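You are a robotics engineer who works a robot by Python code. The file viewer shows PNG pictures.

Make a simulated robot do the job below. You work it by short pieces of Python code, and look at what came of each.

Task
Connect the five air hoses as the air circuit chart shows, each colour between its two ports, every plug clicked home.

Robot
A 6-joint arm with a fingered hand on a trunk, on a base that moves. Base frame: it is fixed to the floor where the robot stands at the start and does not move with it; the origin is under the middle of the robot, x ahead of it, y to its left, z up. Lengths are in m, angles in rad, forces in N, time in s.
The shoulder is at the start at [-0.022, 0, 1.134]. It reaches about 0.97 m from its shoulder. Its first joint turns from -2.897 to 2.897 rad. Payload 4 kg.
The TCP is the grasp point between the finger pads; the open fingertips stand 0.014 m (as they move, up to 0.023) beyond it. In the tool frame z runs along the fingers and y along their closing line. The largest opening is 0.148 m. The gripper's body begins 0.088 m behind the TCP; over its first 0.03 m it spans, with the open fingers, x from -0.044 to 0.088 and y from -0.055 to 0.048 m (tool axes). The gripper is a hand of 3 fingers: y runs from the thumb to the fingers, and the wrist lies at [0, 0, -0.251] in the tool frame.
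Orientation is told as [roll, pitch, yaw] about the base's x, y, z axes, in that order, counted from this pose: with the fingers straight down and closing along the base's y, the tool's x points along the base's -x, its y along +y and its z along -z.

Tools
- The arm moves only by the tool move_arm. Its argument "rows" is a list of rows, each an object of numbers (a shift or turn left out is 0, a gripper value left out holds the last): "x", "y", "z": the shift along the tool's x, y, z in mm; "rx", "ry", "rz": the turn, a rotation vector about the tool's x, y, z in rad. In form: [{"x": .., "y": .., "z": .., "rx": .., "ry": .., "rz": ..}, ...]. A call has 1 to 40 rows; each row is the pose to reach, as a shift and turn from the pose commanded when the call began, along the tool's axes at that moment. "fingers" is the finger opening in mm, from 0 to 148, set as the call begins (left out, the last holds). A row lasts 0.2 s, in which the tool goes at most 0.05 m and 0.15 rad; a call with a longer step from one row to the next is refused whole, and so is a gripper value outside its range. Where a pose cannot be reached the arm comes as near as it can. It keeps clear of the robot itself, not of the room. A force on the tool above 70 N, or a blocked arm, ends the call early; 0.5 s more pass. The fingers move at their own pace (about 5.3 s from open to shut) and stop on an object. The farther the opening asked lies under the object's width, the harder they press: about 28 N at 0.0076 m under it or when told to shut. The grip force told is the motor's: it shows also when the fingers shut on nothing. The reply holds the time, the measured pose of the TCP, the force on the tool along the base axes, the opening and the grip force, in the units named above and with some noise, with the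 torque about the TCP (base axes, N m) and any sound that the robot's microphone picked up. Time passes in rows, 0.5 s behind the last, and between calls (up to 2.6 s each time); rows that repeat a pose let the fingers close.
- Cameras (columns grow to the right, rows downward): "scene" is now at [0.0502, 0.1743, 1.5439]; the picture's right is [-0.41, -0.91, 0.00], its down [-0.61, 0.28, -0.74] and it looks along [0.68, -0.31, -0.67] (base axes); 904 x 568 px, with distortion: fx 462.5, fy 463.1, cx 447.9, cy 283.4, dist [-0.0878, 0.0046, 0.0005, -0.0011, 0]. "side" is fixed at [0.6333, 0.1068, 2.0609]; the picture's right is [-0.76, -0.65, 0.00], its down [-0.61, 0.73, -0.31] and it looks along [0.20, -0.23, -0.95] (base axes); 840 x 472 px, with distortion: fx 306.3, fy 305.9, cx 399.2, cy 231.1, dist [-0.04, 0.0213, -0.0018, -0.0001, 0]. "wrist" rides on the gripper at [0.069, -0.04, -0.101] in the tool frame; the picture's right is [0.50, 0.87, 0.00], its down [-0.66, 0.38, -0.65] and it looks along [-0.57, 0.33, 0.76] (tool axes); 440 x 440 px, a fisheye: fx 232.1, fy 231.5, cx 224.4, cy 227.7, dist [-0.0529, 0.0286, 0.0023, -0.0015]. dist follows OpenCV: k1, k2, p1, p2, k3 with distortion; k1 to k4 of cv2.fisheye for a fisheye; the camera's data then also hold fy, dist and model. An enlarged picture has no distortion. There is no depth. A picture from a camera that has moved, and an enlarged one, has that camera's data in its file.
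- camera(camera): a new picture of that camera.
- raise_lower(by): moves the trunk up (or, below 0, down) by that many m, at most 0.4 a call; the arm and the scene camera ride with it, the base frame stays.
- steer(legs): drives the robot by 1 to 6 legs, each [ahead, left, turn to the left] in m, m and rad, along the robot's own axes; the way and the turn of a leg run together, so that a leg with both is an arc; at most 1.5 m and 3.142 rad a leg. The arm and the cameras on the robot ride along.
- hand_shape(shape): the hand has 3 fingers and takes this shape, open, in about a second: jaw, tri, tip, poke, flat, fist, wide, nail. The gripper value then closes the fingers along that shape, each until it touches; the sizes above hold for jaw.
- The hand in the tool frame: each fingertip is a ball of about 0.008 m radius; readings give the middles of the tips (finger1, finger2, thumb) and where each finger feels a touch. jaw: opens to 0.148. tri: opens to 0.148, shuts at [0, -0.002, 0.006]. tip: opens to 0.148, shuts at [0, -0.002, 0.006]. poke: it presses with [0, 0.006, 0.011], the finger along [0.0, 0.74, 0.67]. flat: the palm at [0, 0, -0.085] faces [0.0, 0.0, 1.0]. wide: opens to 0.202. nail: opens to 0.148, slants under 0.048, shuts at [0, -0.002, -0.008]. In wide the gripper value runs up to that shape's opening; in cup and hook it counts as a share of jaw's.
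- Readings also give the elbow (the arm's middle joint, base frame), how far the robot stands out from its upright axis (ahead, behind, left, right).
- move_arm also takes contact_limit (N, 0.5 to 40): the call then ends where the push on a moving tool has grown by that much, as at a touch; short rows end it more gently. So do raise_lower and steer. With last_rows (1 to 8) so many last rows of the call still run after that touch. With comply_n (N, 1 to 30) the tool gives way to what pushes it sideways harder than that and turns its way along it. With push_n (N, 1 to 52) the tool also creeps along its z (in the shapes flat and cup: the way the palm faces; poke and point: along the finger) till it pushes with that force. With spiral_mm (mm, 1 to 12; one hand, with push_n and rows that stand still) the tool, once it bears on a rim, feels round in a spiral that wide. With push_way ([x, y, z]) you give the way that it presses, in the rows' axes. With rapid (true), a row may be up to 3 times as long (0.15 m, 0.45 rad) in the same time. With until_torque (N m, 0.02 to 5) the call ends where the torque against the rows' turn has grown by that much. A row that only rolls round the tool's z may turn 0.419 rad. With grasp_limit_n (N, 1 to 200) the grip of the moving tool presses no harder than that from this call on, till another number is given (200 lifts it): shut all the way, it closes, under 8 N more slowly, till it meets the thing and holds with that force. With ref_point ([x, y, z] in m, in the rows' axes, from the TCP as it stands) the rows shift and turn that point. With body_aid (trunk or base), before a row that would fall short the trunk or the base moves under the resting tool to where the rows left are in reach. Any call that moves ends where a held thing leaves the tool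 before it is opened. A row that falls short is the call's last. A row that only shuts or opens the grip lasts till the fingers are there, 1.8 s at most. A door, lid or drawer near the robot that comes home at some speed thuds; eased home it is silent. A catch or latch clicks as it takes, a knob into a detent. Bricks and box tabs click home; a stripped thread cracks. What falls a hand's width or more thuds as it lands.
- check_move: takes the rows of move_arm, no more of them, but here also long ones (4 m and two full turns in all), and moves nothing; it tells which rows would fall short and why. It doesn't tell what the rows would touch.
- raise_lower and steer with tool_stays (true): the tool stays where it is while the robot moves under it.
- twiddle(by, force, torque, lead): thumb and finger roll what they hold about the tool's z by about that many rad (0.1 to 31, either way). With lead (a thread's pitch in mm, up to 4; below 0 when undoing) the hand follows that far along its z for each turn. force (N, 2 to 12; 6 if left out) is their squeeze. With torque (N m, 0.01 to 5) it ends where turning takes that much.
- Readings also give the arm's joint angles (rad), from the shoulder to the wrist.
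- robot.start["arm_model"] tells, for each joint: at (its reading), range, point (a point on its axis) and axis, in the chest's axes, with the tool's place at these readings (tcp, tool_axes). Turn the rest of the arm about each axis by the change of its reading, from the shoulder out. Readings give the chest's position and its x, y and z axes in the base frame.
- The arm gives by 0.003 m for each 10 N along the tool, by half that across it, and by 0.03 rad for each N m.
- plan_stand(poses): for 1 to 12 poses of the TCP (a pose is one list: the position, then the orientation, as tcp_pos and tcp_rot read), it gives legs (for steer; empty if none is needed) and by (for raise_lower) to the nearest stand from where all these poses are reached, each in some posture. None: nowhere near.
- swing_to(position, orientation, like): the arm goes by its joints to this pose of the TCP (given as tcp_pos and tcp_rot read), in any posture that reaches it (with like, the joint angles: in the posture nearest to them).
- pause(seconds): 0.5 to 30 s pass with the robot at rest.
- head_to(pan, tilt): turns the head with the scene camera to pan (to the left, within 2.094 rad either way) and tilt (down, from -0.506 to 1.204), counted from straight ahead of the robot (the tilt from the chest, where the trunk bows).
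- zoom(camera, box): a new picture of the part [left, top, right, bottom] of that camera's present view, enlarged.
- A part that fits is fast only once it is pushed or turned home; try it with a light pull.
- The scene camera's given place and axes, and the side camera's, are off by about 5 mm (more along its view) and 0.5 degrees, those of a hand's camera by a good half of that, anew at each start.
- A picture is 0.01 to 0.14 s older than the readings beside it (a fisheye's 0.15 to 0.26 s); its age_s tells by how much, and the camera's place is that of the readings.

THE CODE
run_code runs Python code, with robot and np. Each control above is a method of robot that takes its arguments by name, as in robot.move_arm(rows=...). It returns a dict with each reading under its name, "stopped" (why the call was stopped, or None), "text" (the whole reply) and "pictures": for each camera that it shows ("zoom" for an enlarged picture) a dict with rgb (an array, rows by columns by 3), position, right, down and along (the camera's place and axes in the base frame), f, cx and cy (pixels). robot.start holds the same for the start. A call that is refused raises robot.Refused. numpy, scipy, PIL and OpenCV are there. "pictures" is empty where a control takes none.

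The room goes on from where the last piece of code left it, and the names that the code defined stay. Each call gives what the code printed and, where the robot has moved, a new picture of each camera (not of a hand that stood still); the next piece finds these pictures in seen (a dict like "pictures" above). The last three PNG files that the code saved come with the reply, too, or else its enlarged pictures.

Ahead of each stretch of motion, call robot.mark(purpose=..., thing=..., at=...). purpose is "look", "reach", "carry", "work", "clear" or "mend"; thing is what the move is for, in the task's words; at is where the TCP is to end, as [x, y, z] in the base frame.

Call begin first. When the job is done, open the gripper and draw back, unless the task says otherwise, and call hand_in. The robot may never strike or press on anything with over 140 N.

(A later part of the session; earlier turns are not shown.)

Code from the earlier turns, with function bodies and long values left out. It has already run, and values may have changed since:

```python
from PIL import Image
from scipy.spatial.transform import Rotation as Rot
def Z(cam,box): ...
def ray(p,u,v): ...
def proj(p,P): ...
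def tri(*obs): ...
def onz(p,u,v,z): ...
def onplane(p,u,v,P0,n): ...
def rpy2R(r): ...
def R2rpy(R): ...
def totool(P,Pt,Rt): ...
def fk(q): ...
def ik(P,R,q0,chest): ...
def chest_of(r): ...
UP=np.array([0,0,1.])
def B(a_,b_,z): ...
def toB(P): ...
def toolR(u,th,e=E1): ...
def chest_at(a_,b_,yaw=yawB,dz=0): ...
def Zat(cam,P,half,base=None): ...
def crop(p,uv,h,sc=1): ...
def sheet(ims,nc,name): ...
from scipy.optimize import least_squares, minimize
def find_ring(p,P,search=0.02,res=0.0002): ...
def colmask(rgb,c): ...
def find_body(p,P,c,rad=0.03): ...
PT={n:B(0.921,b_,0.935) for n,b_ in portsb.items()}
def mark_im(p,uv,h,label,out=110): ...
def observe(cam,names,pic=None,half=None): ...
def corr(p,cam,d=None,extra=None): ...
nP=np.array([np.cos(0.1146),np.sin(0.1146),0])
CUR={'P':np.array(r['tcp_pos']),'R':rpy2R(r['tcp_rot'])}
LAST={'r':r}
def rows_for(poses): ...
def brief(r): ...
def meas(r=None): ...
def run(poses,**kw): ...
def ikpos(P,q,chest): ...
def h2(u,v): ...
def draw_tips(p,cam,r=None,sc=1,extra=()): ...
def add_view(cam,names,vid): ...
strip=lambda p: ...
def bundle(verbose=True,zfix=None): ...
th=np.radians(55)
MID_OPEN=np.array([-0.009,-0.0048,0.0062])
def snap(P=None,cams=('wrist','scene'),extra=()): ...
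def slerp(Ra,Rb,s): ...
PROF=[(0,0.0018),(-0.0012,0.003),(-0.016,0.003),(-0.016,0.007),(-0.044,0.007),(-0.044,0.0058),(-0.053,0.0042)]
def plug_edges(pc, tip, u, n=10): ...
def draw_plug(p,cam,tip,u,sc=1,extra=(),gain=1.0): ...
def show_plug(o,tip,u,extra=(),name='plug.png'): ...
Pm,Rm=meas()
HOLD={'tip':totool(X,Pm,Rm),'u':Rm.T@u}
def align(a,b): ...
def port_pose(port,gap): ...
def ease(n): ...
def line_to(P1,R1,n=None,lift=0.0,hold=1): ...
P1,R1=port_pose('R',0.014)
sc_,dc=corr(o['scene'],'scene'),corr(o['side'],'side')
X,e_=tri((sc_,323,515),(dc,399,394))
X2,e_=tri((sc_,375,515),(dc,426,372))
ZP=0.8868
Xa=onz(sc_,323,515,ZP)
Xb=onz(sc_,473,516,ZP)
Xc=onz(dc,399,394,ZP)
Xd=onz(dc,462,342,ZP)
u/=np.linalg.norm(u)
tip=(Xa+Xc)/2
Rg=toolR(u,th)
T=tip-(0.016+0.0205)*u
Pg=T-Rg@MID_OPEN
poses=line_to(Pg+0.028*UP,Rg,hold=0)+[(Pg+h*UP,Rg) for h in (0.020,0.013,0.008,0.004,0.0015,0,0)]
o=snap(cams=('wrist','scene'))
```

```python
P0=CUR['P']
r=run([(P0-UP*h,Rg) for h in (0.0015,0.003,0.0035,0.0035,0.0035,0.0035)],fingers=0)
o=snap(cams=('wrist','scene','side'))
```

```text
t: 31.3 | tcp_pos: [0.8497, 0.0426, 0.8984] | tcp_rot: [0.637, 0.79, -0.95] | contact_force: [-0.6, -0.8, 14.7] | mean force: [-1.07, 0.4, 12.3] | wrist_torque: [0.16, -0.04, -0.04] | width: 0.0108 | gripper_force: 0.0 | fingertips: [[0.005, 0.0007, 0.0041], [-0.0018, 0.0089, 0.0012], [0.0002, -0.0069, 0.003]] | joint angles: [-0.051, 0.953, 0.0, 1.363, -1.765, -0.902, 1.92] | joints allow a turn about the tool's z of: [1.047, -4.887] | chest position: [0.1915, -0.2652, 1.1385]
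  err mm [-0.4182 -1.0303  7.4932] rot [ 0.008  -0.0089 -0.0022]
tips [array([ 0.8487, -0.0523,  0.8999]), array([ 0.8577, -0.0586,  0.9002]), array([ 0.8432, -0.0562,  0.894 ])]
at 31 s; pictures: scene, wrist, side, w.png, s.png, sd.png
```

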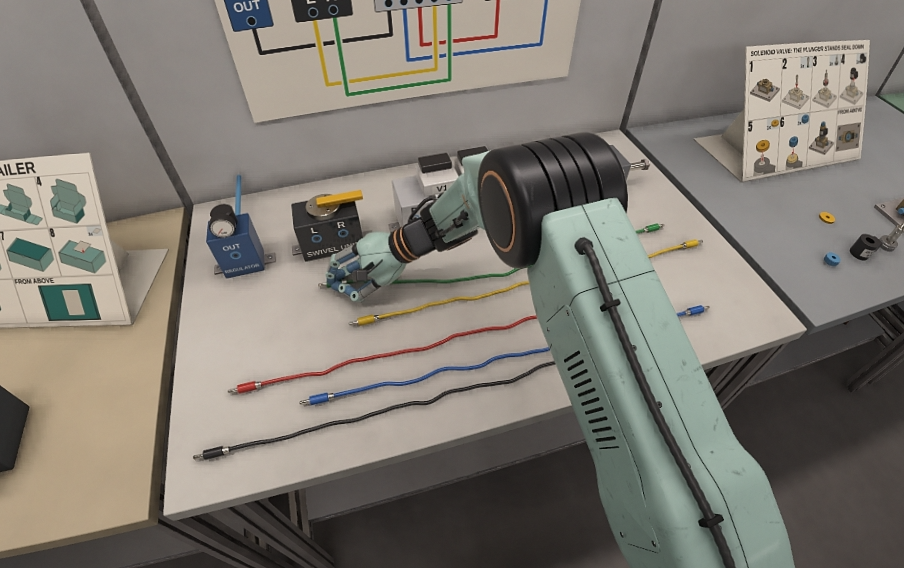

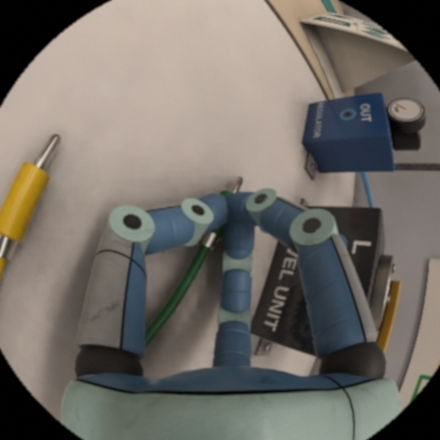

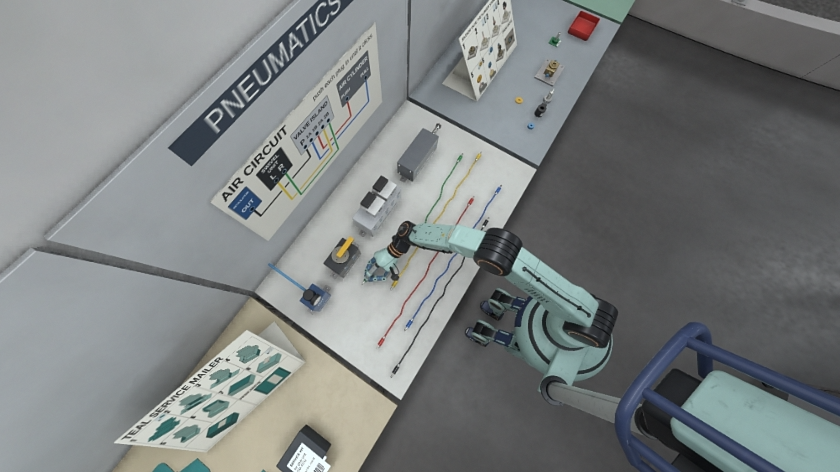

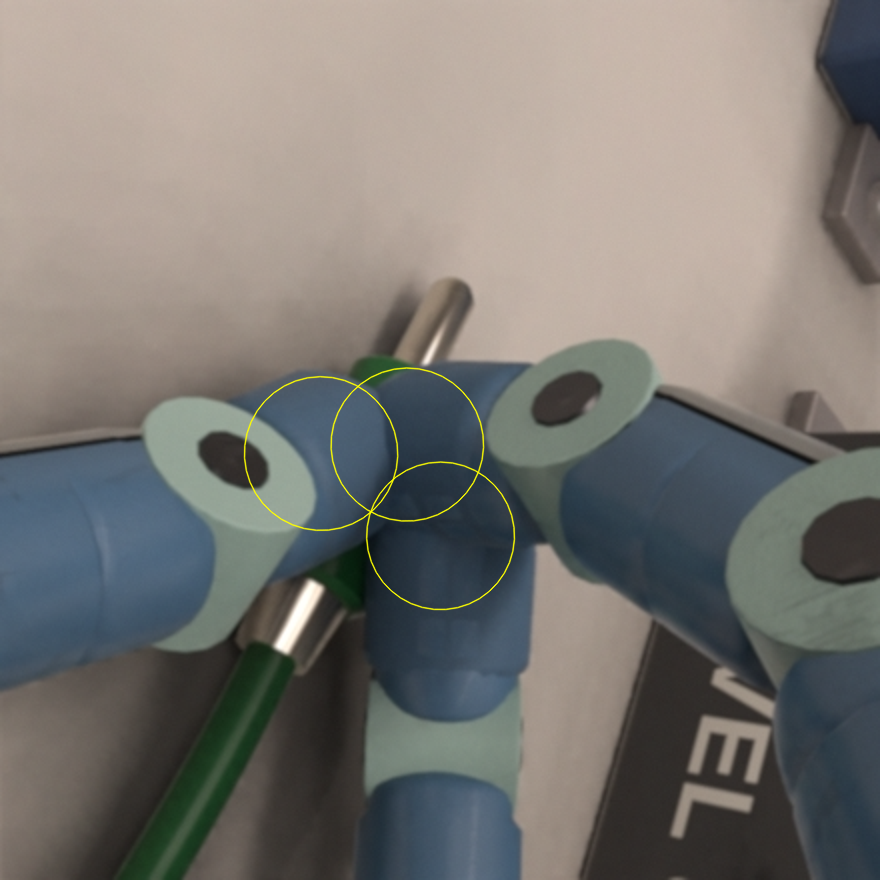

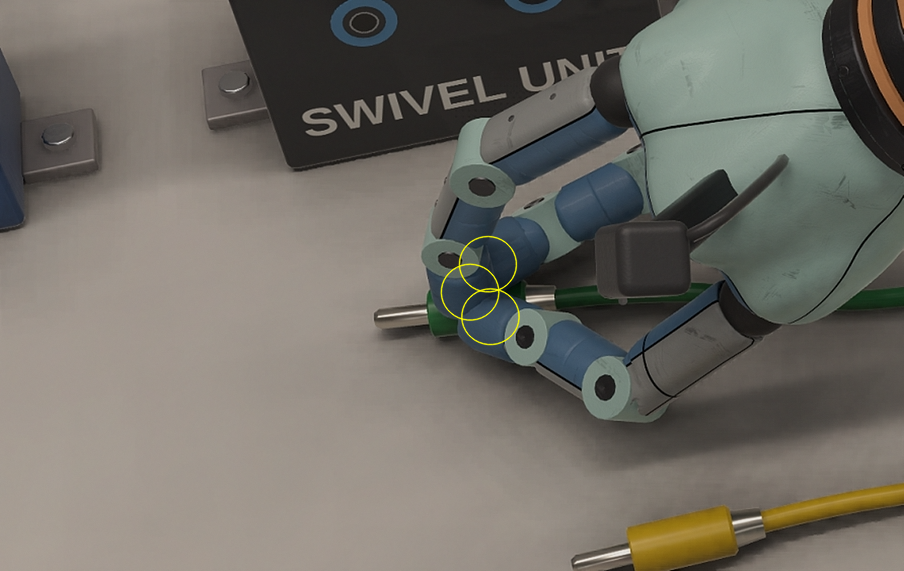

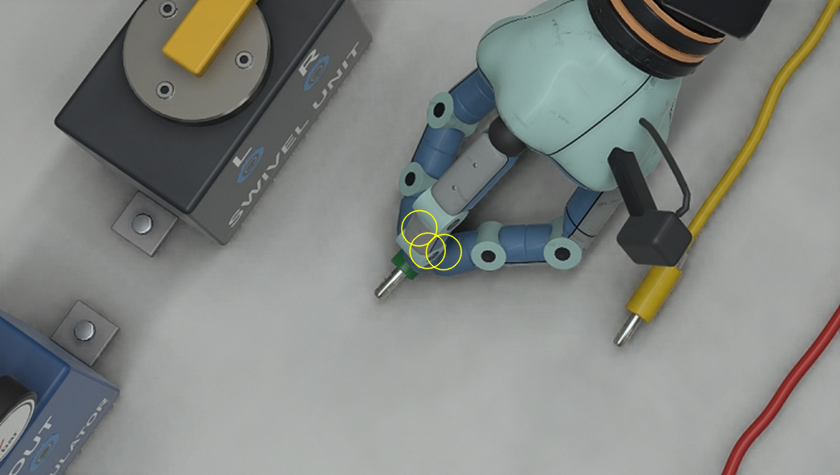

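```python
r=robot.pause(seconds=0.6); LAST['r']=r; print(r['text'])
print({k:v for k,v in r.items() if k not in('text','pictures')})
```

```text
t: 31.9
tcp_pos: [0.8499, 0.0425, 0.8966]
tcp_rot: [0.634, 0.79, -0.953]
contact_force: [1.9, 0.2, 9.1]
mean force: [0.91, -1.42, 10.4]
wrist_torque: [0.1, -0.07, -0.06]
width: 0.006
gripper_force: 28.2
shape: jaw
fingertips: [[0.0084, 0.0023, 0.0059], [-0.0028, 0.0108, 0.006], [-0.0002, -0.0109, 0.006]]
touch: [[0.0049, 0.0034, 0.0135], [-0.0032, 0.0054, 0.0108], [-0.0031, -0.0065, 0.0064]]
joint angles: [-0.051, 0.955, 0.0, 1.361, -1.766, -0.899, 1.922]
elbow: [0.5667, -0.2054, 1.2789]
trunk travel left (down, up): [-0.283, 0.034]
robot x, y, heading: [0.2455, -0.2585, 0.12]
stands out: [0.679, 0.272, 0.352, 0.26]
chest position: [0.1921, -0.2651, 1.1384]
chest axes: [[0.9853, 0.1192, -0.1224], [-0.1201, 0.9928, 0.0004], [0.1216, 0.0143, 0.9925]]
head pan, tilt: [-0.3, 0.862]
{'stopped': None, 't': 31.9, 'tcp_pos': [0.8499, 0.0425, 0.8966], 'tcp_rot': [0.634, 0.79, -0.953], 'contact_force': [1.9, 0.2, 9.1], 'mean force': [0.91, -1.42, 10.4], 'wrist_torque': [0.1, -0.07, -0.06], 'width': 0.006, 'gripper_force': 28.2, 'shape': 'jaw', 'fingertips': [[0.0084, 0.0023, 0.0059], [-0.0028, 0.0108, 0.006], [-0.0002, -0.0109, 0.006]], 'touch': [[0.0049, 0.0034, 0.0135], [-0.0032, 0.0054, 0.0108], [-0.0031, -0.0065, 0.0064]], 'joint angles': [-0.051, 0.955, 0.0, 1.361, -1.766, -0.899, 1.922], 'elbow': [0.5667, -0.2054, 1.2789], 'trunk travel left (down, up)': [-0.283, 0.034], 'robot x, y, heading': [0.2455, -0.2585, 0.12], 'stands out': [0.679, 0.272, 0.352, 0.26], 'chest position': [0.1921, -0.2651, 1.1384], 'chest axes': [[0.9853, 0.1192, -0.1224], [-0.1201, 0.9928, 0.0004], [0.1216, 0.0143, 0.9925]], 'head pan, tilt': [-0.3, 0.862]}
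at 32 s; pictures: scene, wrist, side
```

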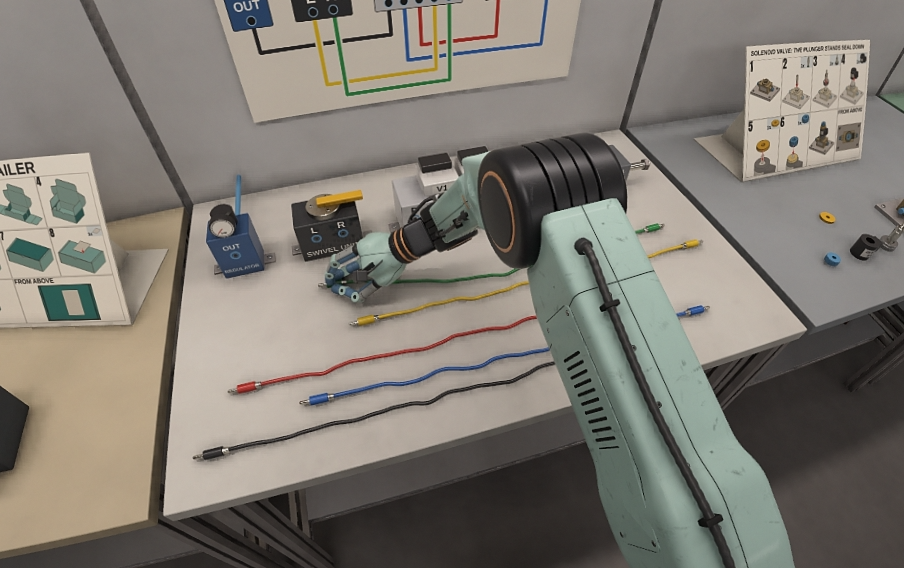

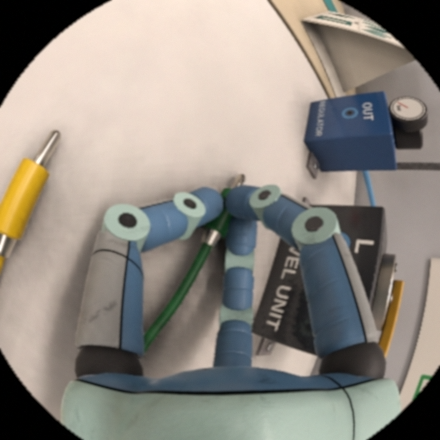

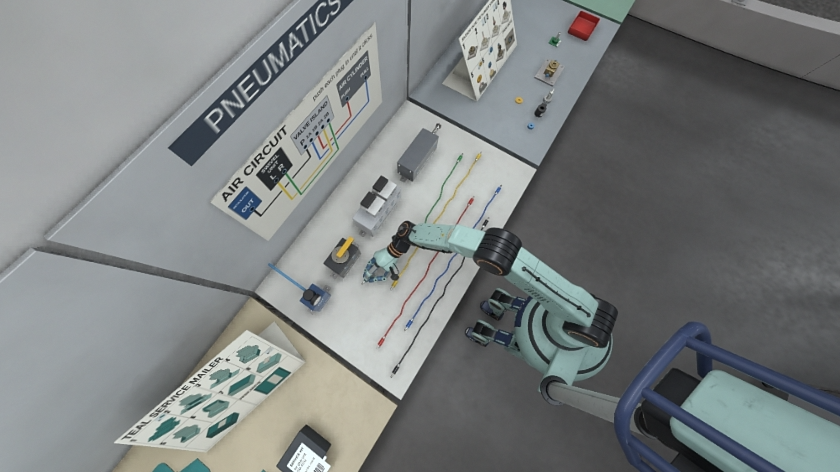

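```python
Pm,Rm=meas()
F=np.stack([u,np.cross(UP,u),UP],1)
for t,c_ in zip(r['fingertips'],r['touch']): print(((Pm+Rm@np.array(t)-tip)@F*1000).round(1),((Pm+Rm@np.array(c_)-tip)@F*1000).round(1))
o={'wrist':Z('wrist',[180,155,285,260]),'scene':Zat('scene',Pm,40),'side':Zat('side',Pm,30)}
for c_,n_ in [('wrist','w'),('scene','s'),('side','sd')]:
    p=dict(o[c_]);p['rgb']=np.clip(p['rgb']*(1.6 if c_!='side' else 1.2),0,255).astype(np.uint8)
    draw_tips(p,c_,sc=2 if c_=='wrist' else 1,extra=[Pm+Rm@np.array(t) for t in r['touch']]).save(n_+'.png')
```

```text
[-27.3   2.4  13.4] [-22.4  -0.3   7. ]
[-30.3 -10.6   8.9] [-28.1  -6.1   3.7]
[-35.1   9.5   1.7] [-35.    4.3   1.3]
at 32 s; pictures: w.png, s.png, sd.png
```

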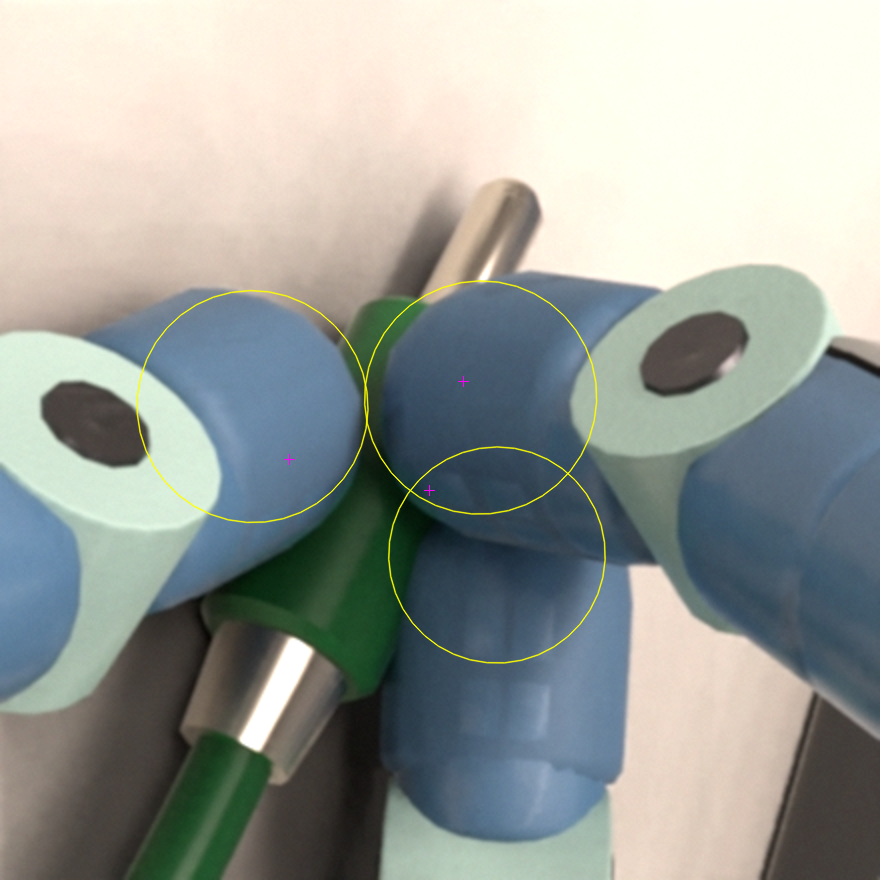

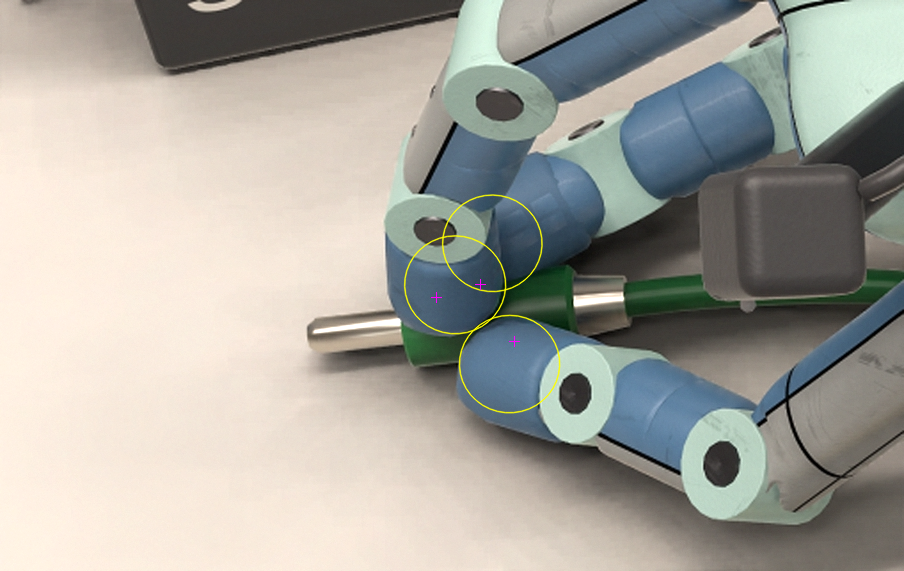

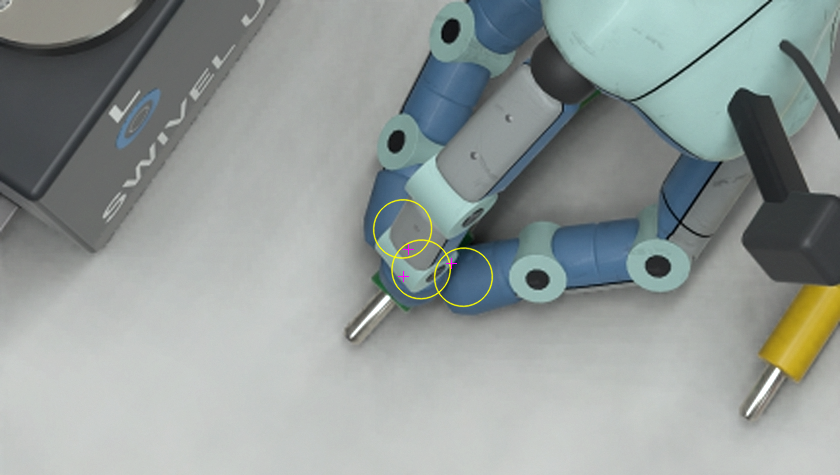

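```python
def Evec(deg): return np.array([np.cos(np.radians(deg)),np.sin(np.radians(deg)),0])
Rg=toolR(u,th,Evec(24))
T=tip-(0.016+0.0215)*u; T[2]=0.8825
Pg=T-Rg@MID_OPEN
P0,R_0=CUR['P'],CUR['R']
poses=[(Pg+h*UP,slerp(R_0,Rg,s_)) for h,s_ in [(0.004,0.3),(0.007,0.7),(0.007,1),(0.005,1),(0.002,1),(0,1),(0,1)]]
r=run(poses,fingers=25)
def rel_tips(tip,u):
    Pm,Rm=meas();r=LAST['r'];l_=np.cross(UP,u);l_/=np.linalg.norm(l_);F=np.stack([u,l_,np.cross(u,l_)],1)
    for nm,t,c_ in zip(('f1','f2','th'),r['fingertips'],r.get('touch',[None]*3)):
        print(nm,((Pm+Rm@np.array(t)-tip)@F*1000).round(1),None if c_ is None else ((Pm+Rm@np.array(c_)-tip)@F*1000).round(1))
rel_tips(tip,u)
def three(P=None,cams=('wrist','scene','side')):
    Pm,Rm=meas();P=Pm if P is None else P;o={}
    if 'wrist' in cams:o['wrist']=Z('wrist',[160,130,310,280])
    if 'scene' in cams:o['scene']=Zat('scene',P,70)
    if 'side' in cams:o['side']=Zat('side',P,50)
    return o
o=three();show_plug(o,tip,u)
```

```text
t: 33.8 | tcp_pos: [0.851, 0.0425, 0.8988] | tcp_rot: [0.537, 0.842, -1.077] | contact_force: [1.9, 0.1, 9.0] | wrist_torque: [-0.05, -0.12, -0.04] | width: 0.0249 | gripper_force: 0.1 | fingertips: [[0.0161, 0.0102, 0.0055], [-0.0148, 0.0115, 0.0051], [0.0003, -0.0182, 0.0047]] | touch: [-, [-0.0221, 0.0108, 0.0108], [-0.0048, -0.0206, 0.015]] | joint angles: [-0.051, 0.951, 0.0, 1.356, -1.78, -0.901, 2.037] | joints allow a turn about the tool's z of: [0.873, -5.061] | chest position: [0.1922, -0.2649, 1.1385]
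  err mm [ 0.1355 -0.0046  4.4096] rot [ 0.0002 -0.008   0.0033]
f1 [-21.4  -3.5  24.3] None
f2 [-37.5 -17.5   2. ] [-36.8 -19.9  -7. ]
th [-37.   15.8   3.3] [-31.8  15.9  -7.2]
at 34 s; pictures: scene, wrist, side, plug.png
```

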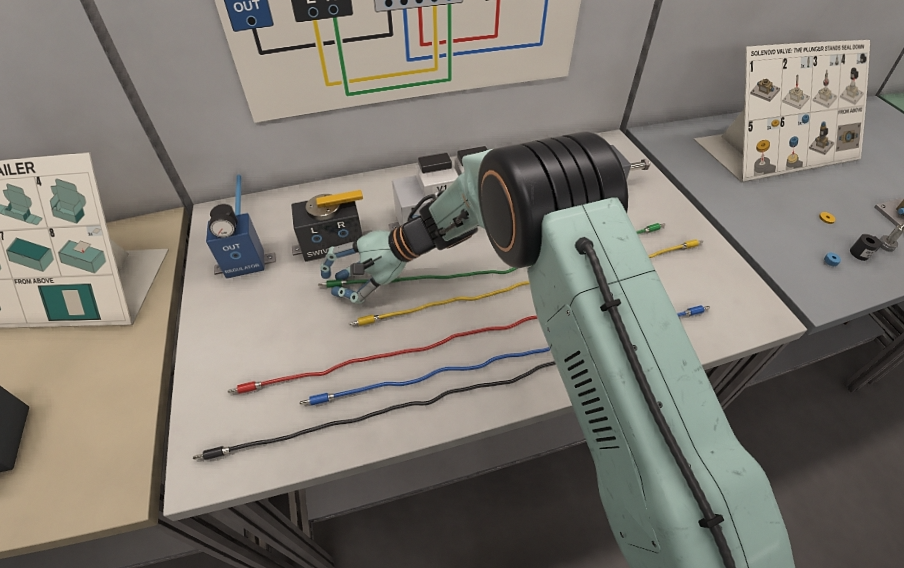

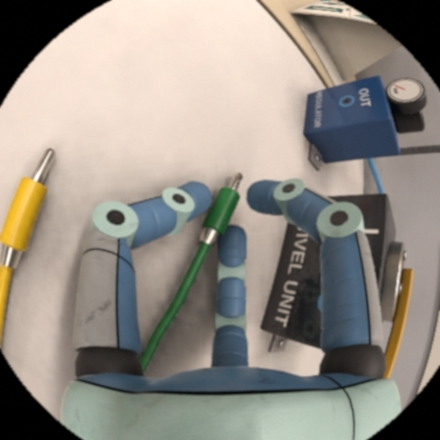

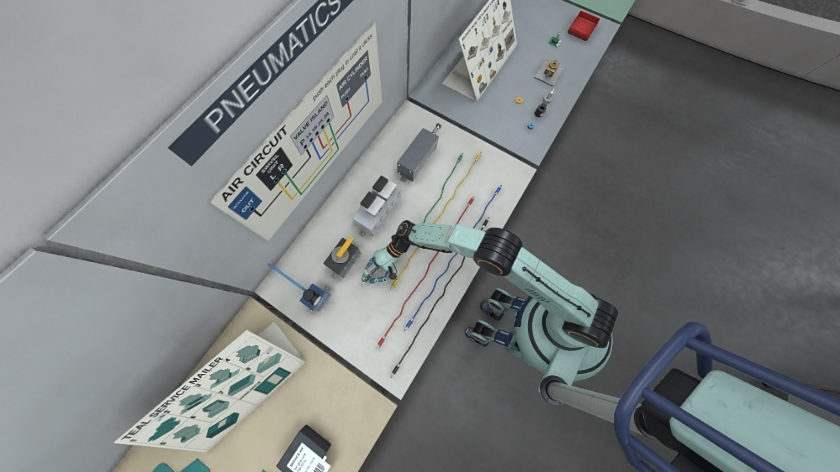

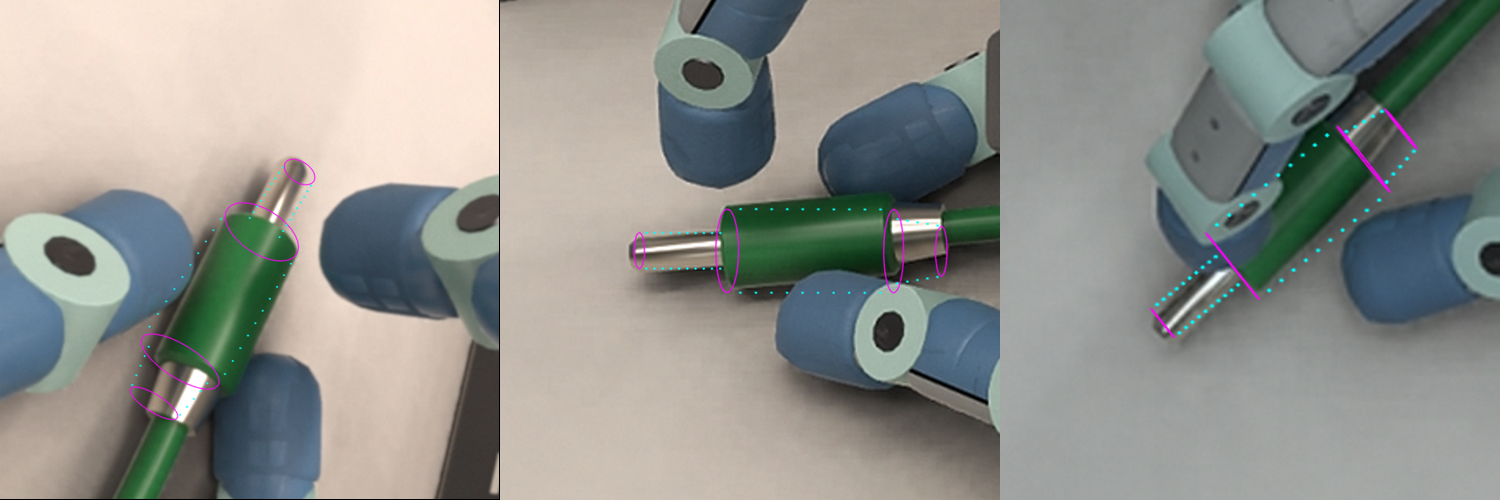

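```python
P0=CUR['P']; lat=np.cross(UP,u)
r=run([(P0-UP*h-lat*h*0.5,Rg) for h in (0.001,0.002,0.002,0.002,0.002,0.002,0.002,0.002)],fingers=0,grasp_limit_n=6)
rel_tips(tip,u)
o=three();show_plug(o,tip,u)
```

```text
t: 35.5 | tcp_pos: [0.8502, 0.0422, 0.8965] | tcp_rot: [0.533, 0.847, -1.081] | contact_force: [-1.1, -0.2, 8.4] | mean force: [-1.46, -0.59, 9.22] | wrist_torque: [0.03, 0.01, -0.01] | width: 0.0103 | gripper_force: 5.7 | fingertips: [[0.0074, 0.004, 0.0063], [-0.0099, 0.0088, 0.005], [-0.0002, -0.0144, 0.0054]] | touch: [[0.0053, 0.0005, 0.0116], [-0.0088, 0.0033, 0.005], [-0.0035, -0.0107, 0.0083]] | joint angles: [-0.049, 0.958, 0.0, 1.353, -1.78, -0.906, 2.039] | joints allow a turn about the tool's z of: [0.873, -5.061] | chest position: [0.1919, -0.265, 1.1384]
  err mm [-1.6508  0.0848  4.1096] rot [ 0.0034 -0.0033  0.0023]
f1 [-27.2  -0.7  13. ] [-24.7   1.6   7.2]
f2 [-36.1 -12.2   2.4] [-36.8  -6.7   1.4]
th [-36.2  12.9   1.6] [-34.7   8.2  -1.3]
at 36 s; pictures: scene, wrist, side, plug.png
```

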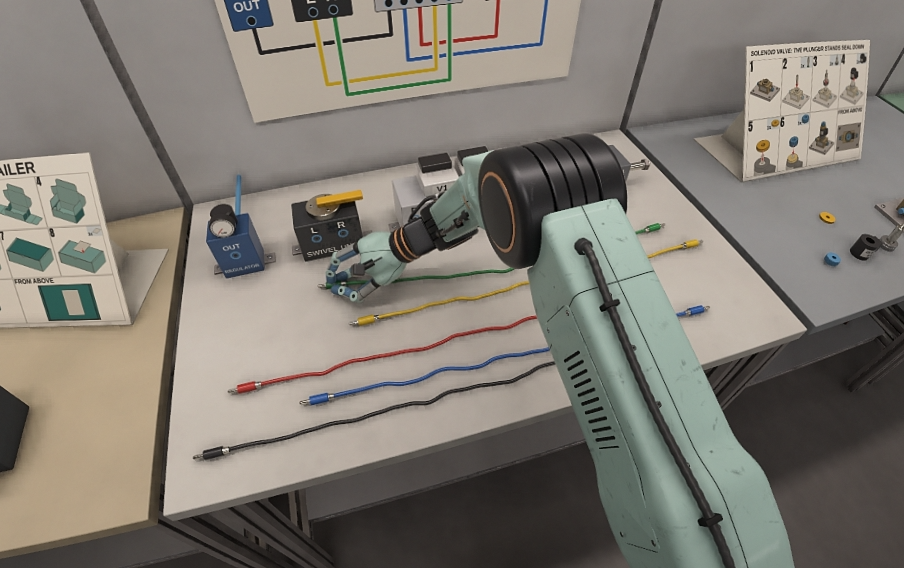

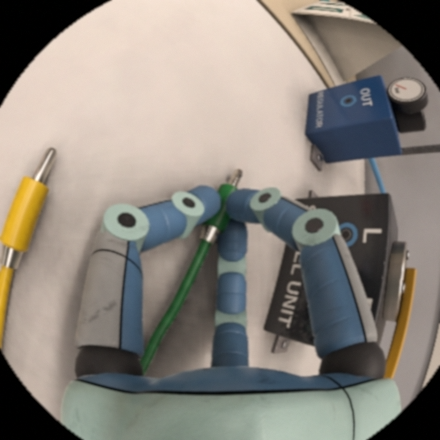

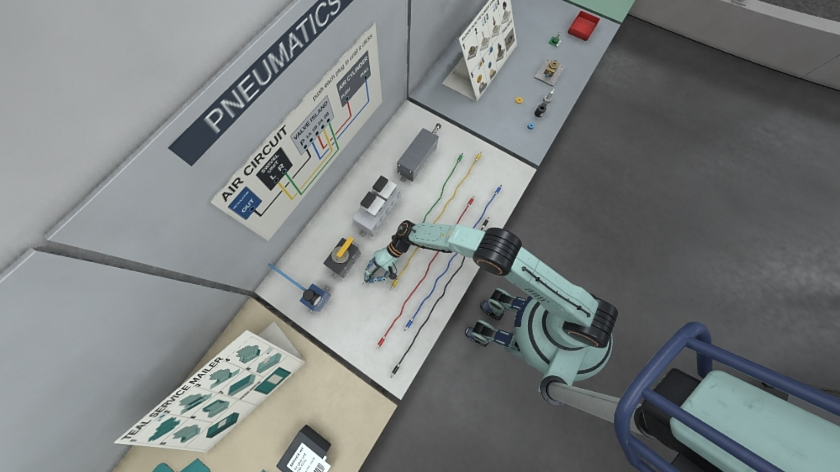

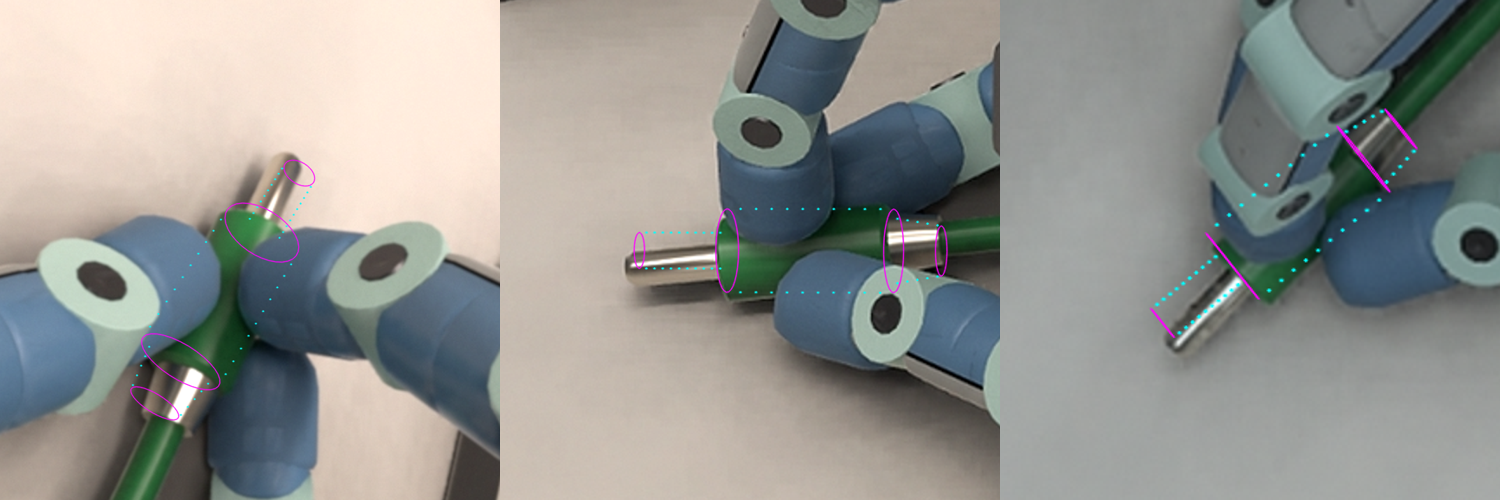

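```python
P0=CUR['P']
robot.mark(purpose='carry',thing='green hose',at=(P0+0.016*UP).tolist())
r=run([(P0+UP*h,Rg) for h in (0.002,0.005,0.010,0.016,0.016)])
o=three()
Pm,Rm=meas()
def quick(o,name='q.png'):
    ims=[]
    for cam,p in o.items():
        im=Image.fromarray(np.clip(p['rgb']*(1.0 if cam=='side' else 1.3),0,255).astype(np.uint8))
        if cam=='wrist': im=im.resize((880,880),Image.BICUBIC)
        im.save({'wrist':'w','scene':'s','side':'sd'}[cam]+'.png')
quick(o)
```

```text
t: 36.6 | tcp_pos: [0.8503, 0.0416, 0.9086] | tcp_rot: [0.525, 0.847, -1.083] | contact_force: [0.4, -0.4, -0.6] | wrist_torque: [0.03, -0.02, -0.01] | width: 0.0122 | gripper_force: 3.4 | fingertips: [[0.004, 0.0027, 0.0044], [-0.0108, 0.0079, 0.0051], [0.0, -0.0154, 0.0052]] | touch: [[-0.0001, -0.0012, 0.0076], [-0.0097, 0.0023, 0.0051], [-0.0028, -0.0086, 0.0064]] | joint angles: [-0.049, 0.932, 0.0, 1.363, -1.794, -0.908, 2.061] | joints allow a turn about the tool's z of: [0.873, -5.061] | chest position: [0.1921, -0.2662, 1.138]
  err mm [-1.6227 -0.5229  0.2096] rot [0.0009 0.0014 0.0063]
at 37 s; pictures: scene, wrist, side, w.png, s.png, sd.png
```

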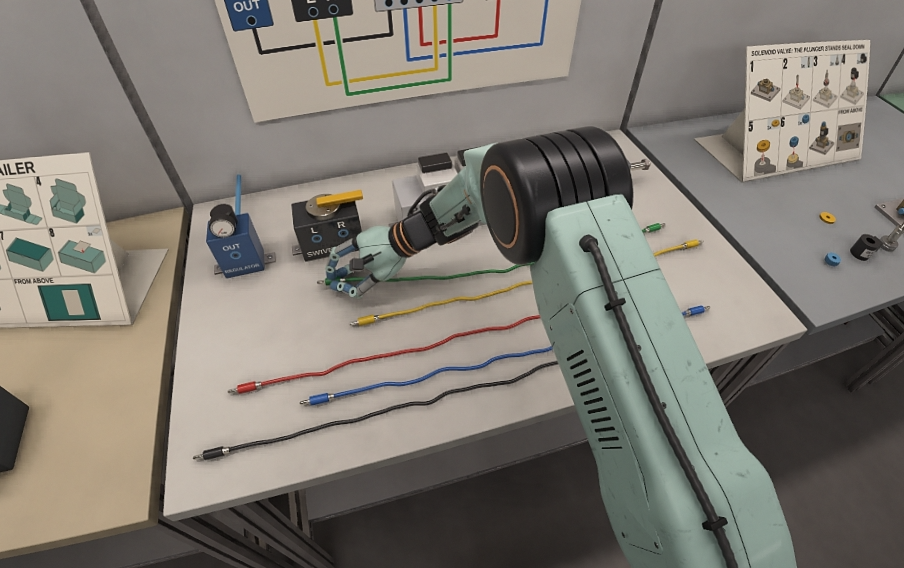

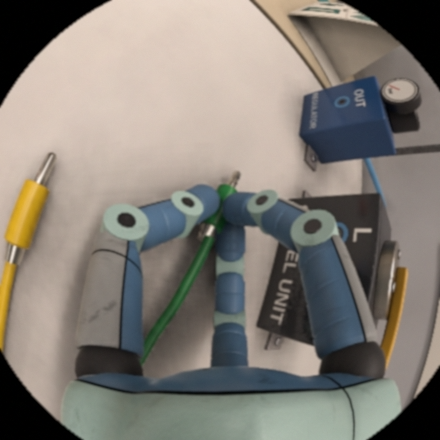

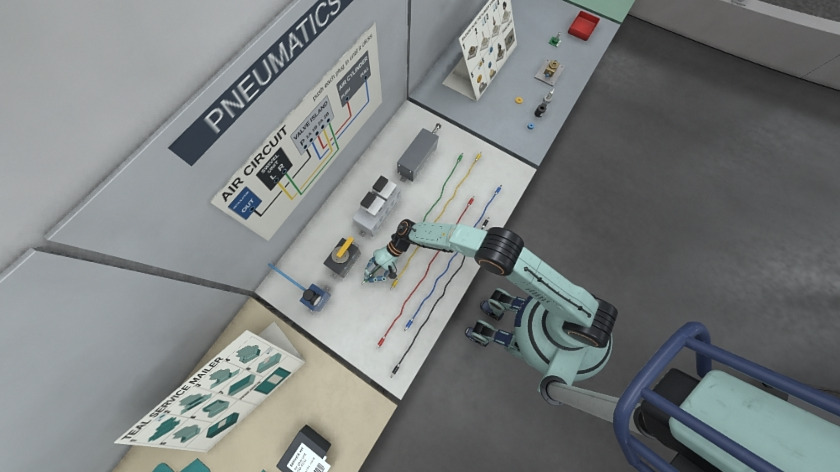

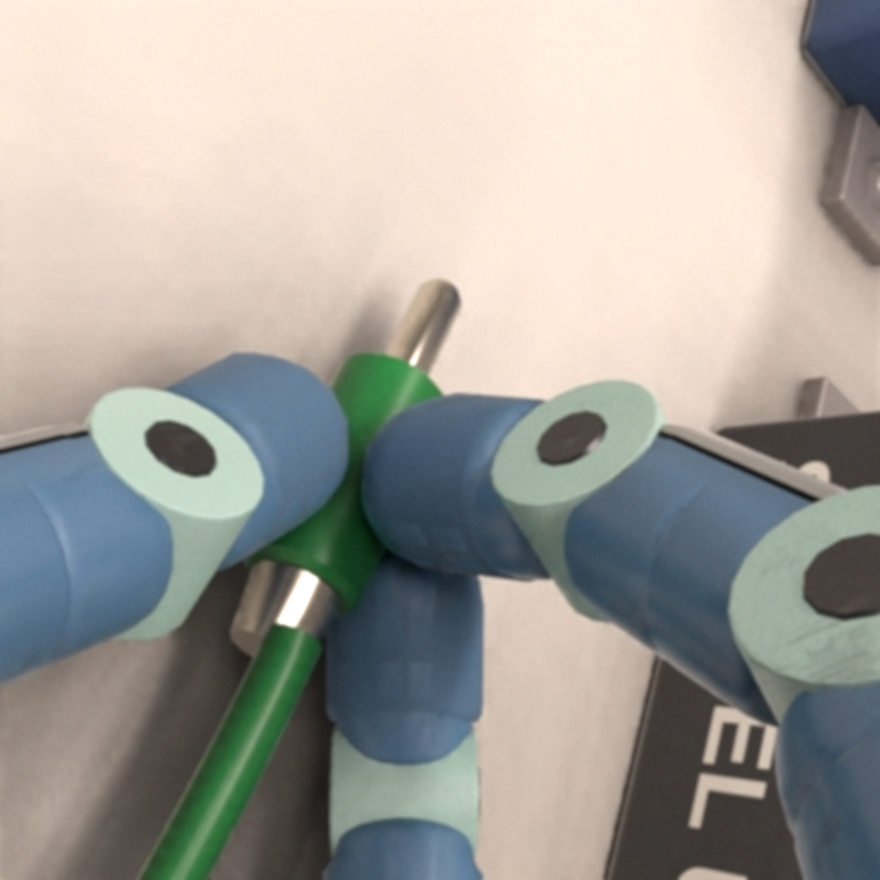

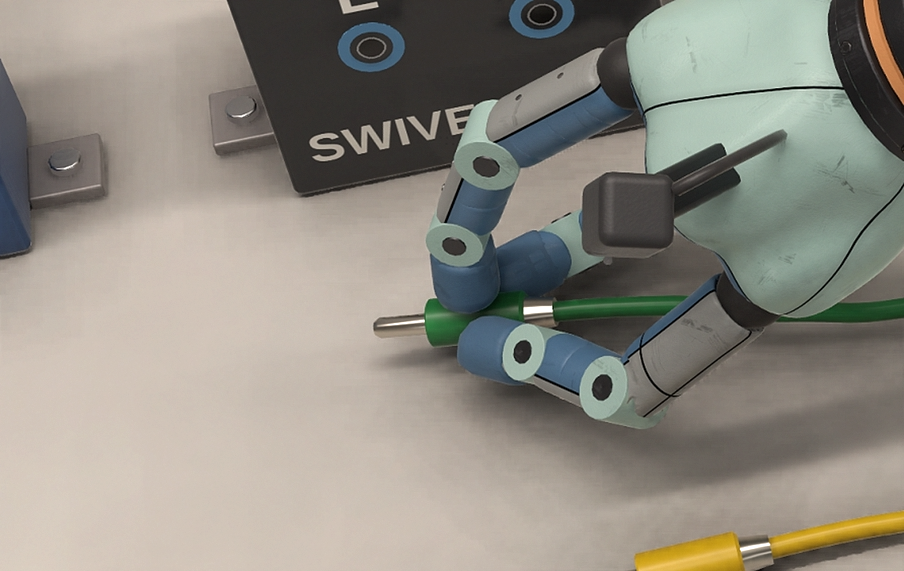

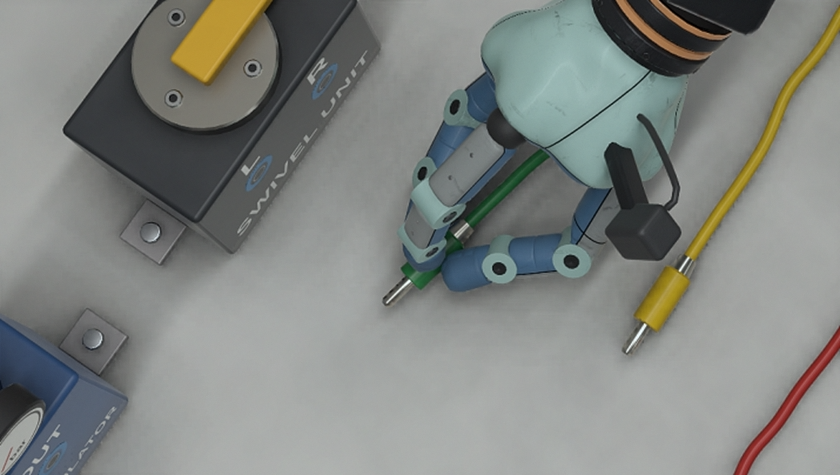

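```python
def fit_plug(o,pts,tip0=None,u0=None,wts={'wrist':1/0.0003,'scene':1/0.0008,'side':1/0.0008},show=True):
    # pts: {cam:{s_mm:(u,v)}} axis points at s mm behind the tip; wrist in 2x pixels
    Pm,Rm=meas()
    tip0=Pm+Rm@HOLD['tip'] if tip0 is None else tip0; u0=Rm@HOLD['u'] if u0 is None else u0
    e1=np.cross(u0,UP);e1/=np.linalg.norm(e1);e2=np.cross(u0,e1);cams=list(pts)
    def un(x):
        u=u0+x[3]*e1+x[4]*e2;return tip0+x[:3],u/np.linalg.norm(u)
    def res(x):
        t,u=un(x);out=[]
        for k,cam in enumerate(cams):
            pc=corr(o[cam],cam);off=x[5+2*k:7+2*k]
            for s,uv in pts[cam].items():
                X=t-u*s/1000;d=(X-pc['position'])@pc['along']
                uv=h2(*uv) if cam=='wrist' else uv
                out+=list(((proj(pc,X)-uv)/pc['f']*d-off)/(0.0002 if cam=='wrist' else 0.0004))
            out+=list(off*wts[cam])
        out+=list(x[:3]/0.01)+list(x[3:5]/0.3)
        return out
    s=least_squares(res,np.zeros(5+2*len(cams)),x_scale=0.001);t,u=un(s.x)
    print('tip',toB(t),'u',toB(u),'cost',round(s.cost,1),'offs',(s.x[5:]*1000).round(1),'| tool',totool(t,Pm,Rm)*1000,Rm.T@u)
    rel_tips(t,u)
    if show: show_plug(o,t,u)
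    return t,u
t_,u_=fit_plug(o,{'wrist':{0:(440,291),52:(284,633)},'scene':{0:(374,328),52:(553,309)},'side':{0:(385,303),52:(468,227)}},show=False)
P0=CUR['P']
r=run([(P0,Rg)]*4,fingers=0,grasp_limit_n=12)
o=three();show_plug(o,t_,u_);rel_tips(t_,u_)
```

```text
tip [ 0.8584 -0.0232  0.895 ] u [ 0.2536  0.9565 -0.1443] cost 8.2 offs [-0.2 -0.1 -0.4 -0.8 -0.6 -0.8] | tool [10.0912  2.7258 38.5598] [0.4222 0.1545 0.8933]
f1 [-33.1  -1.5  10.3] [-32.6   0.4   4.1]
f2 [-37.9 -12.1  -0.2] [-38.3  -6.5  -1.3]
th [-36.9  13.6   0.2] [-35.9   6.2  -0.2]
t: 37.5 | tcp_pos: [0.8504, 0.0416, 0.9082] | tcp_rot: [0.525, 0.847, -1.083] | contact_force: [0.3, 0.1, 0.1] | mean force: [0.15, 0.07, 0.06] | wrist_torque: [-0.02, -0.02, 0.01] | width: 0.0124 | gripper_force: 8.0 | fingertips: [[0.0057, 0.0016, 0.0043], [-0.0103, 0.0078, 0.0044], [0.0008, -0.0133, 0.005]] | touch: [[0.0019, -0.0016, 0.0077], [-0.0093, 0.0019, 0.0048], [-0.0031, -0.009, 0.0059]] | joint angles: [-0.049, 0.932, 0.0, 1.361, -1.794, -0.908, 2.061] | joints allow a turn about the tool's z of: [0.873, -5.061] | chest position: [0.1922, -0.2662, 1.138]
  err mm [-1.5234 -0.5347 -0.1904] rot [0.0009 0.0014 0.0063]
f1 [-32.6   0.1  11. ] [-31.6   1.5   5.2]
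f2 [-38.3 -11.9   0.1] [-38.4  -6.1  -1.4]
th [-36.3  11.9   1.3] [-36.5   6.4  -0.7]
at 38 s; pictures: scene, wrist, side, plug.png
```

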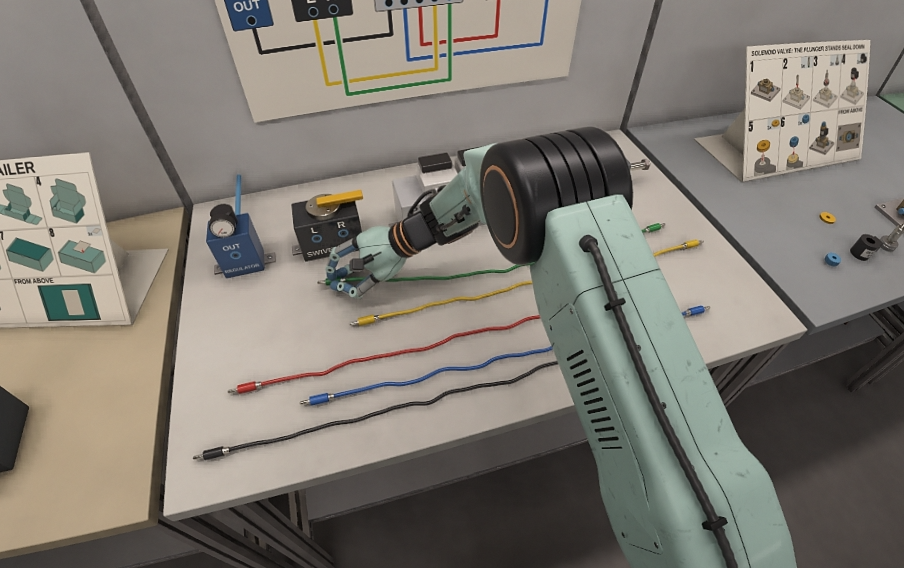

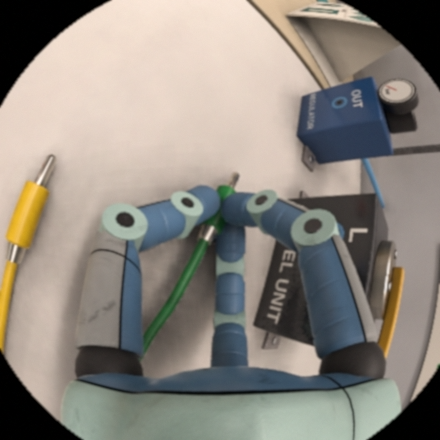

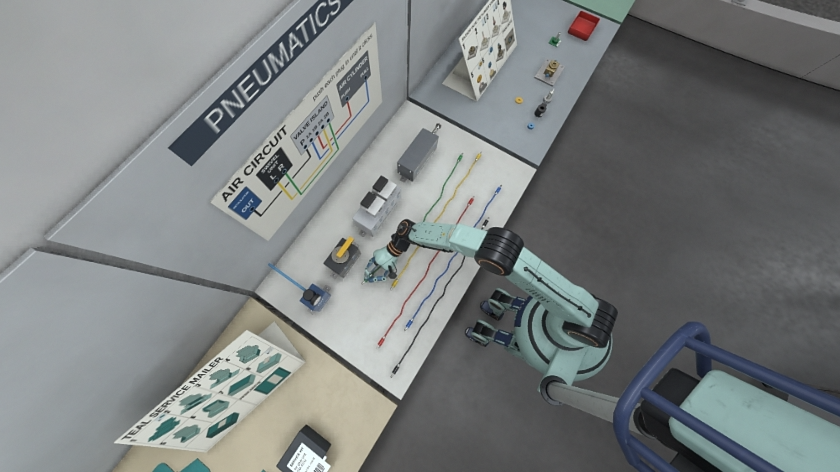

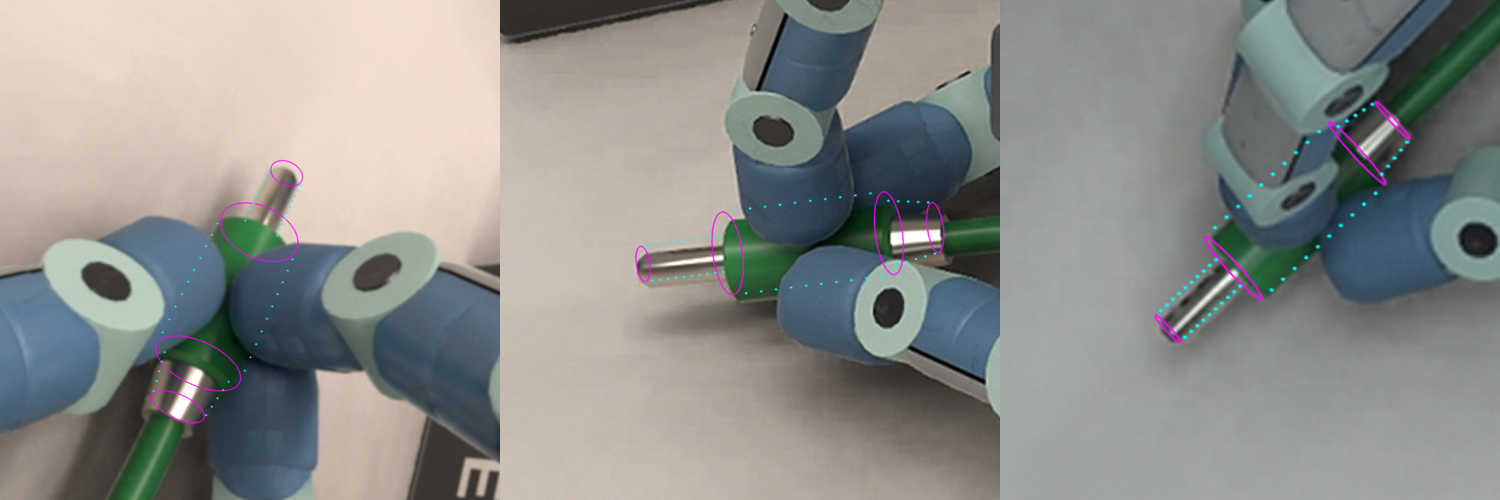

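```python
r=run([(P0,Rg)]*5,fingers=0,grasp_limit_n=20)
o=three();show_plug(o,t_,u_);rel_tips(t_,u_)
```

```text
t: 38.3 | tcp_pos: [0.8504, 0.0416, 0.9082] | tcp_rot: [0.527, 0.845, -1.086] | contact_force: [0.7, -0.6, 0.5] | mean force: [-0.09, 0.4, -0.27] | wrist_torque: [0.02, 0.03, 0.02] | width: 0.0048 | gripper_force: 0.0 | fingertips: [[0.004, 0.0007, 0.0048], [-0.0083, 0.0045, 0.0041], [-0.0007, -0.0114, 0.0052]] | joint angles: [-0.049, 0.932, 0.0, 1.363, -1.794, -0.908, 2.061] | joints allow a turn about the tool's z of: [0.873, -5.061] | chest position: [0.1922, -0.2662, 1.138] | stopped in row 3: the held thing left the tool; the commanded pose is now the measured one
  err mm [-1.5234 -0.5347 -0.1904] rot [-0.0002 -0.0007  0.0018]
f1 [-33.    0.2   9. ] None
f2 [-38.2  -8.1   0.7] None
th [-36.4   9.5   0.7] None
at 38 s; pictures: scene, wrist, side, plug.png
```

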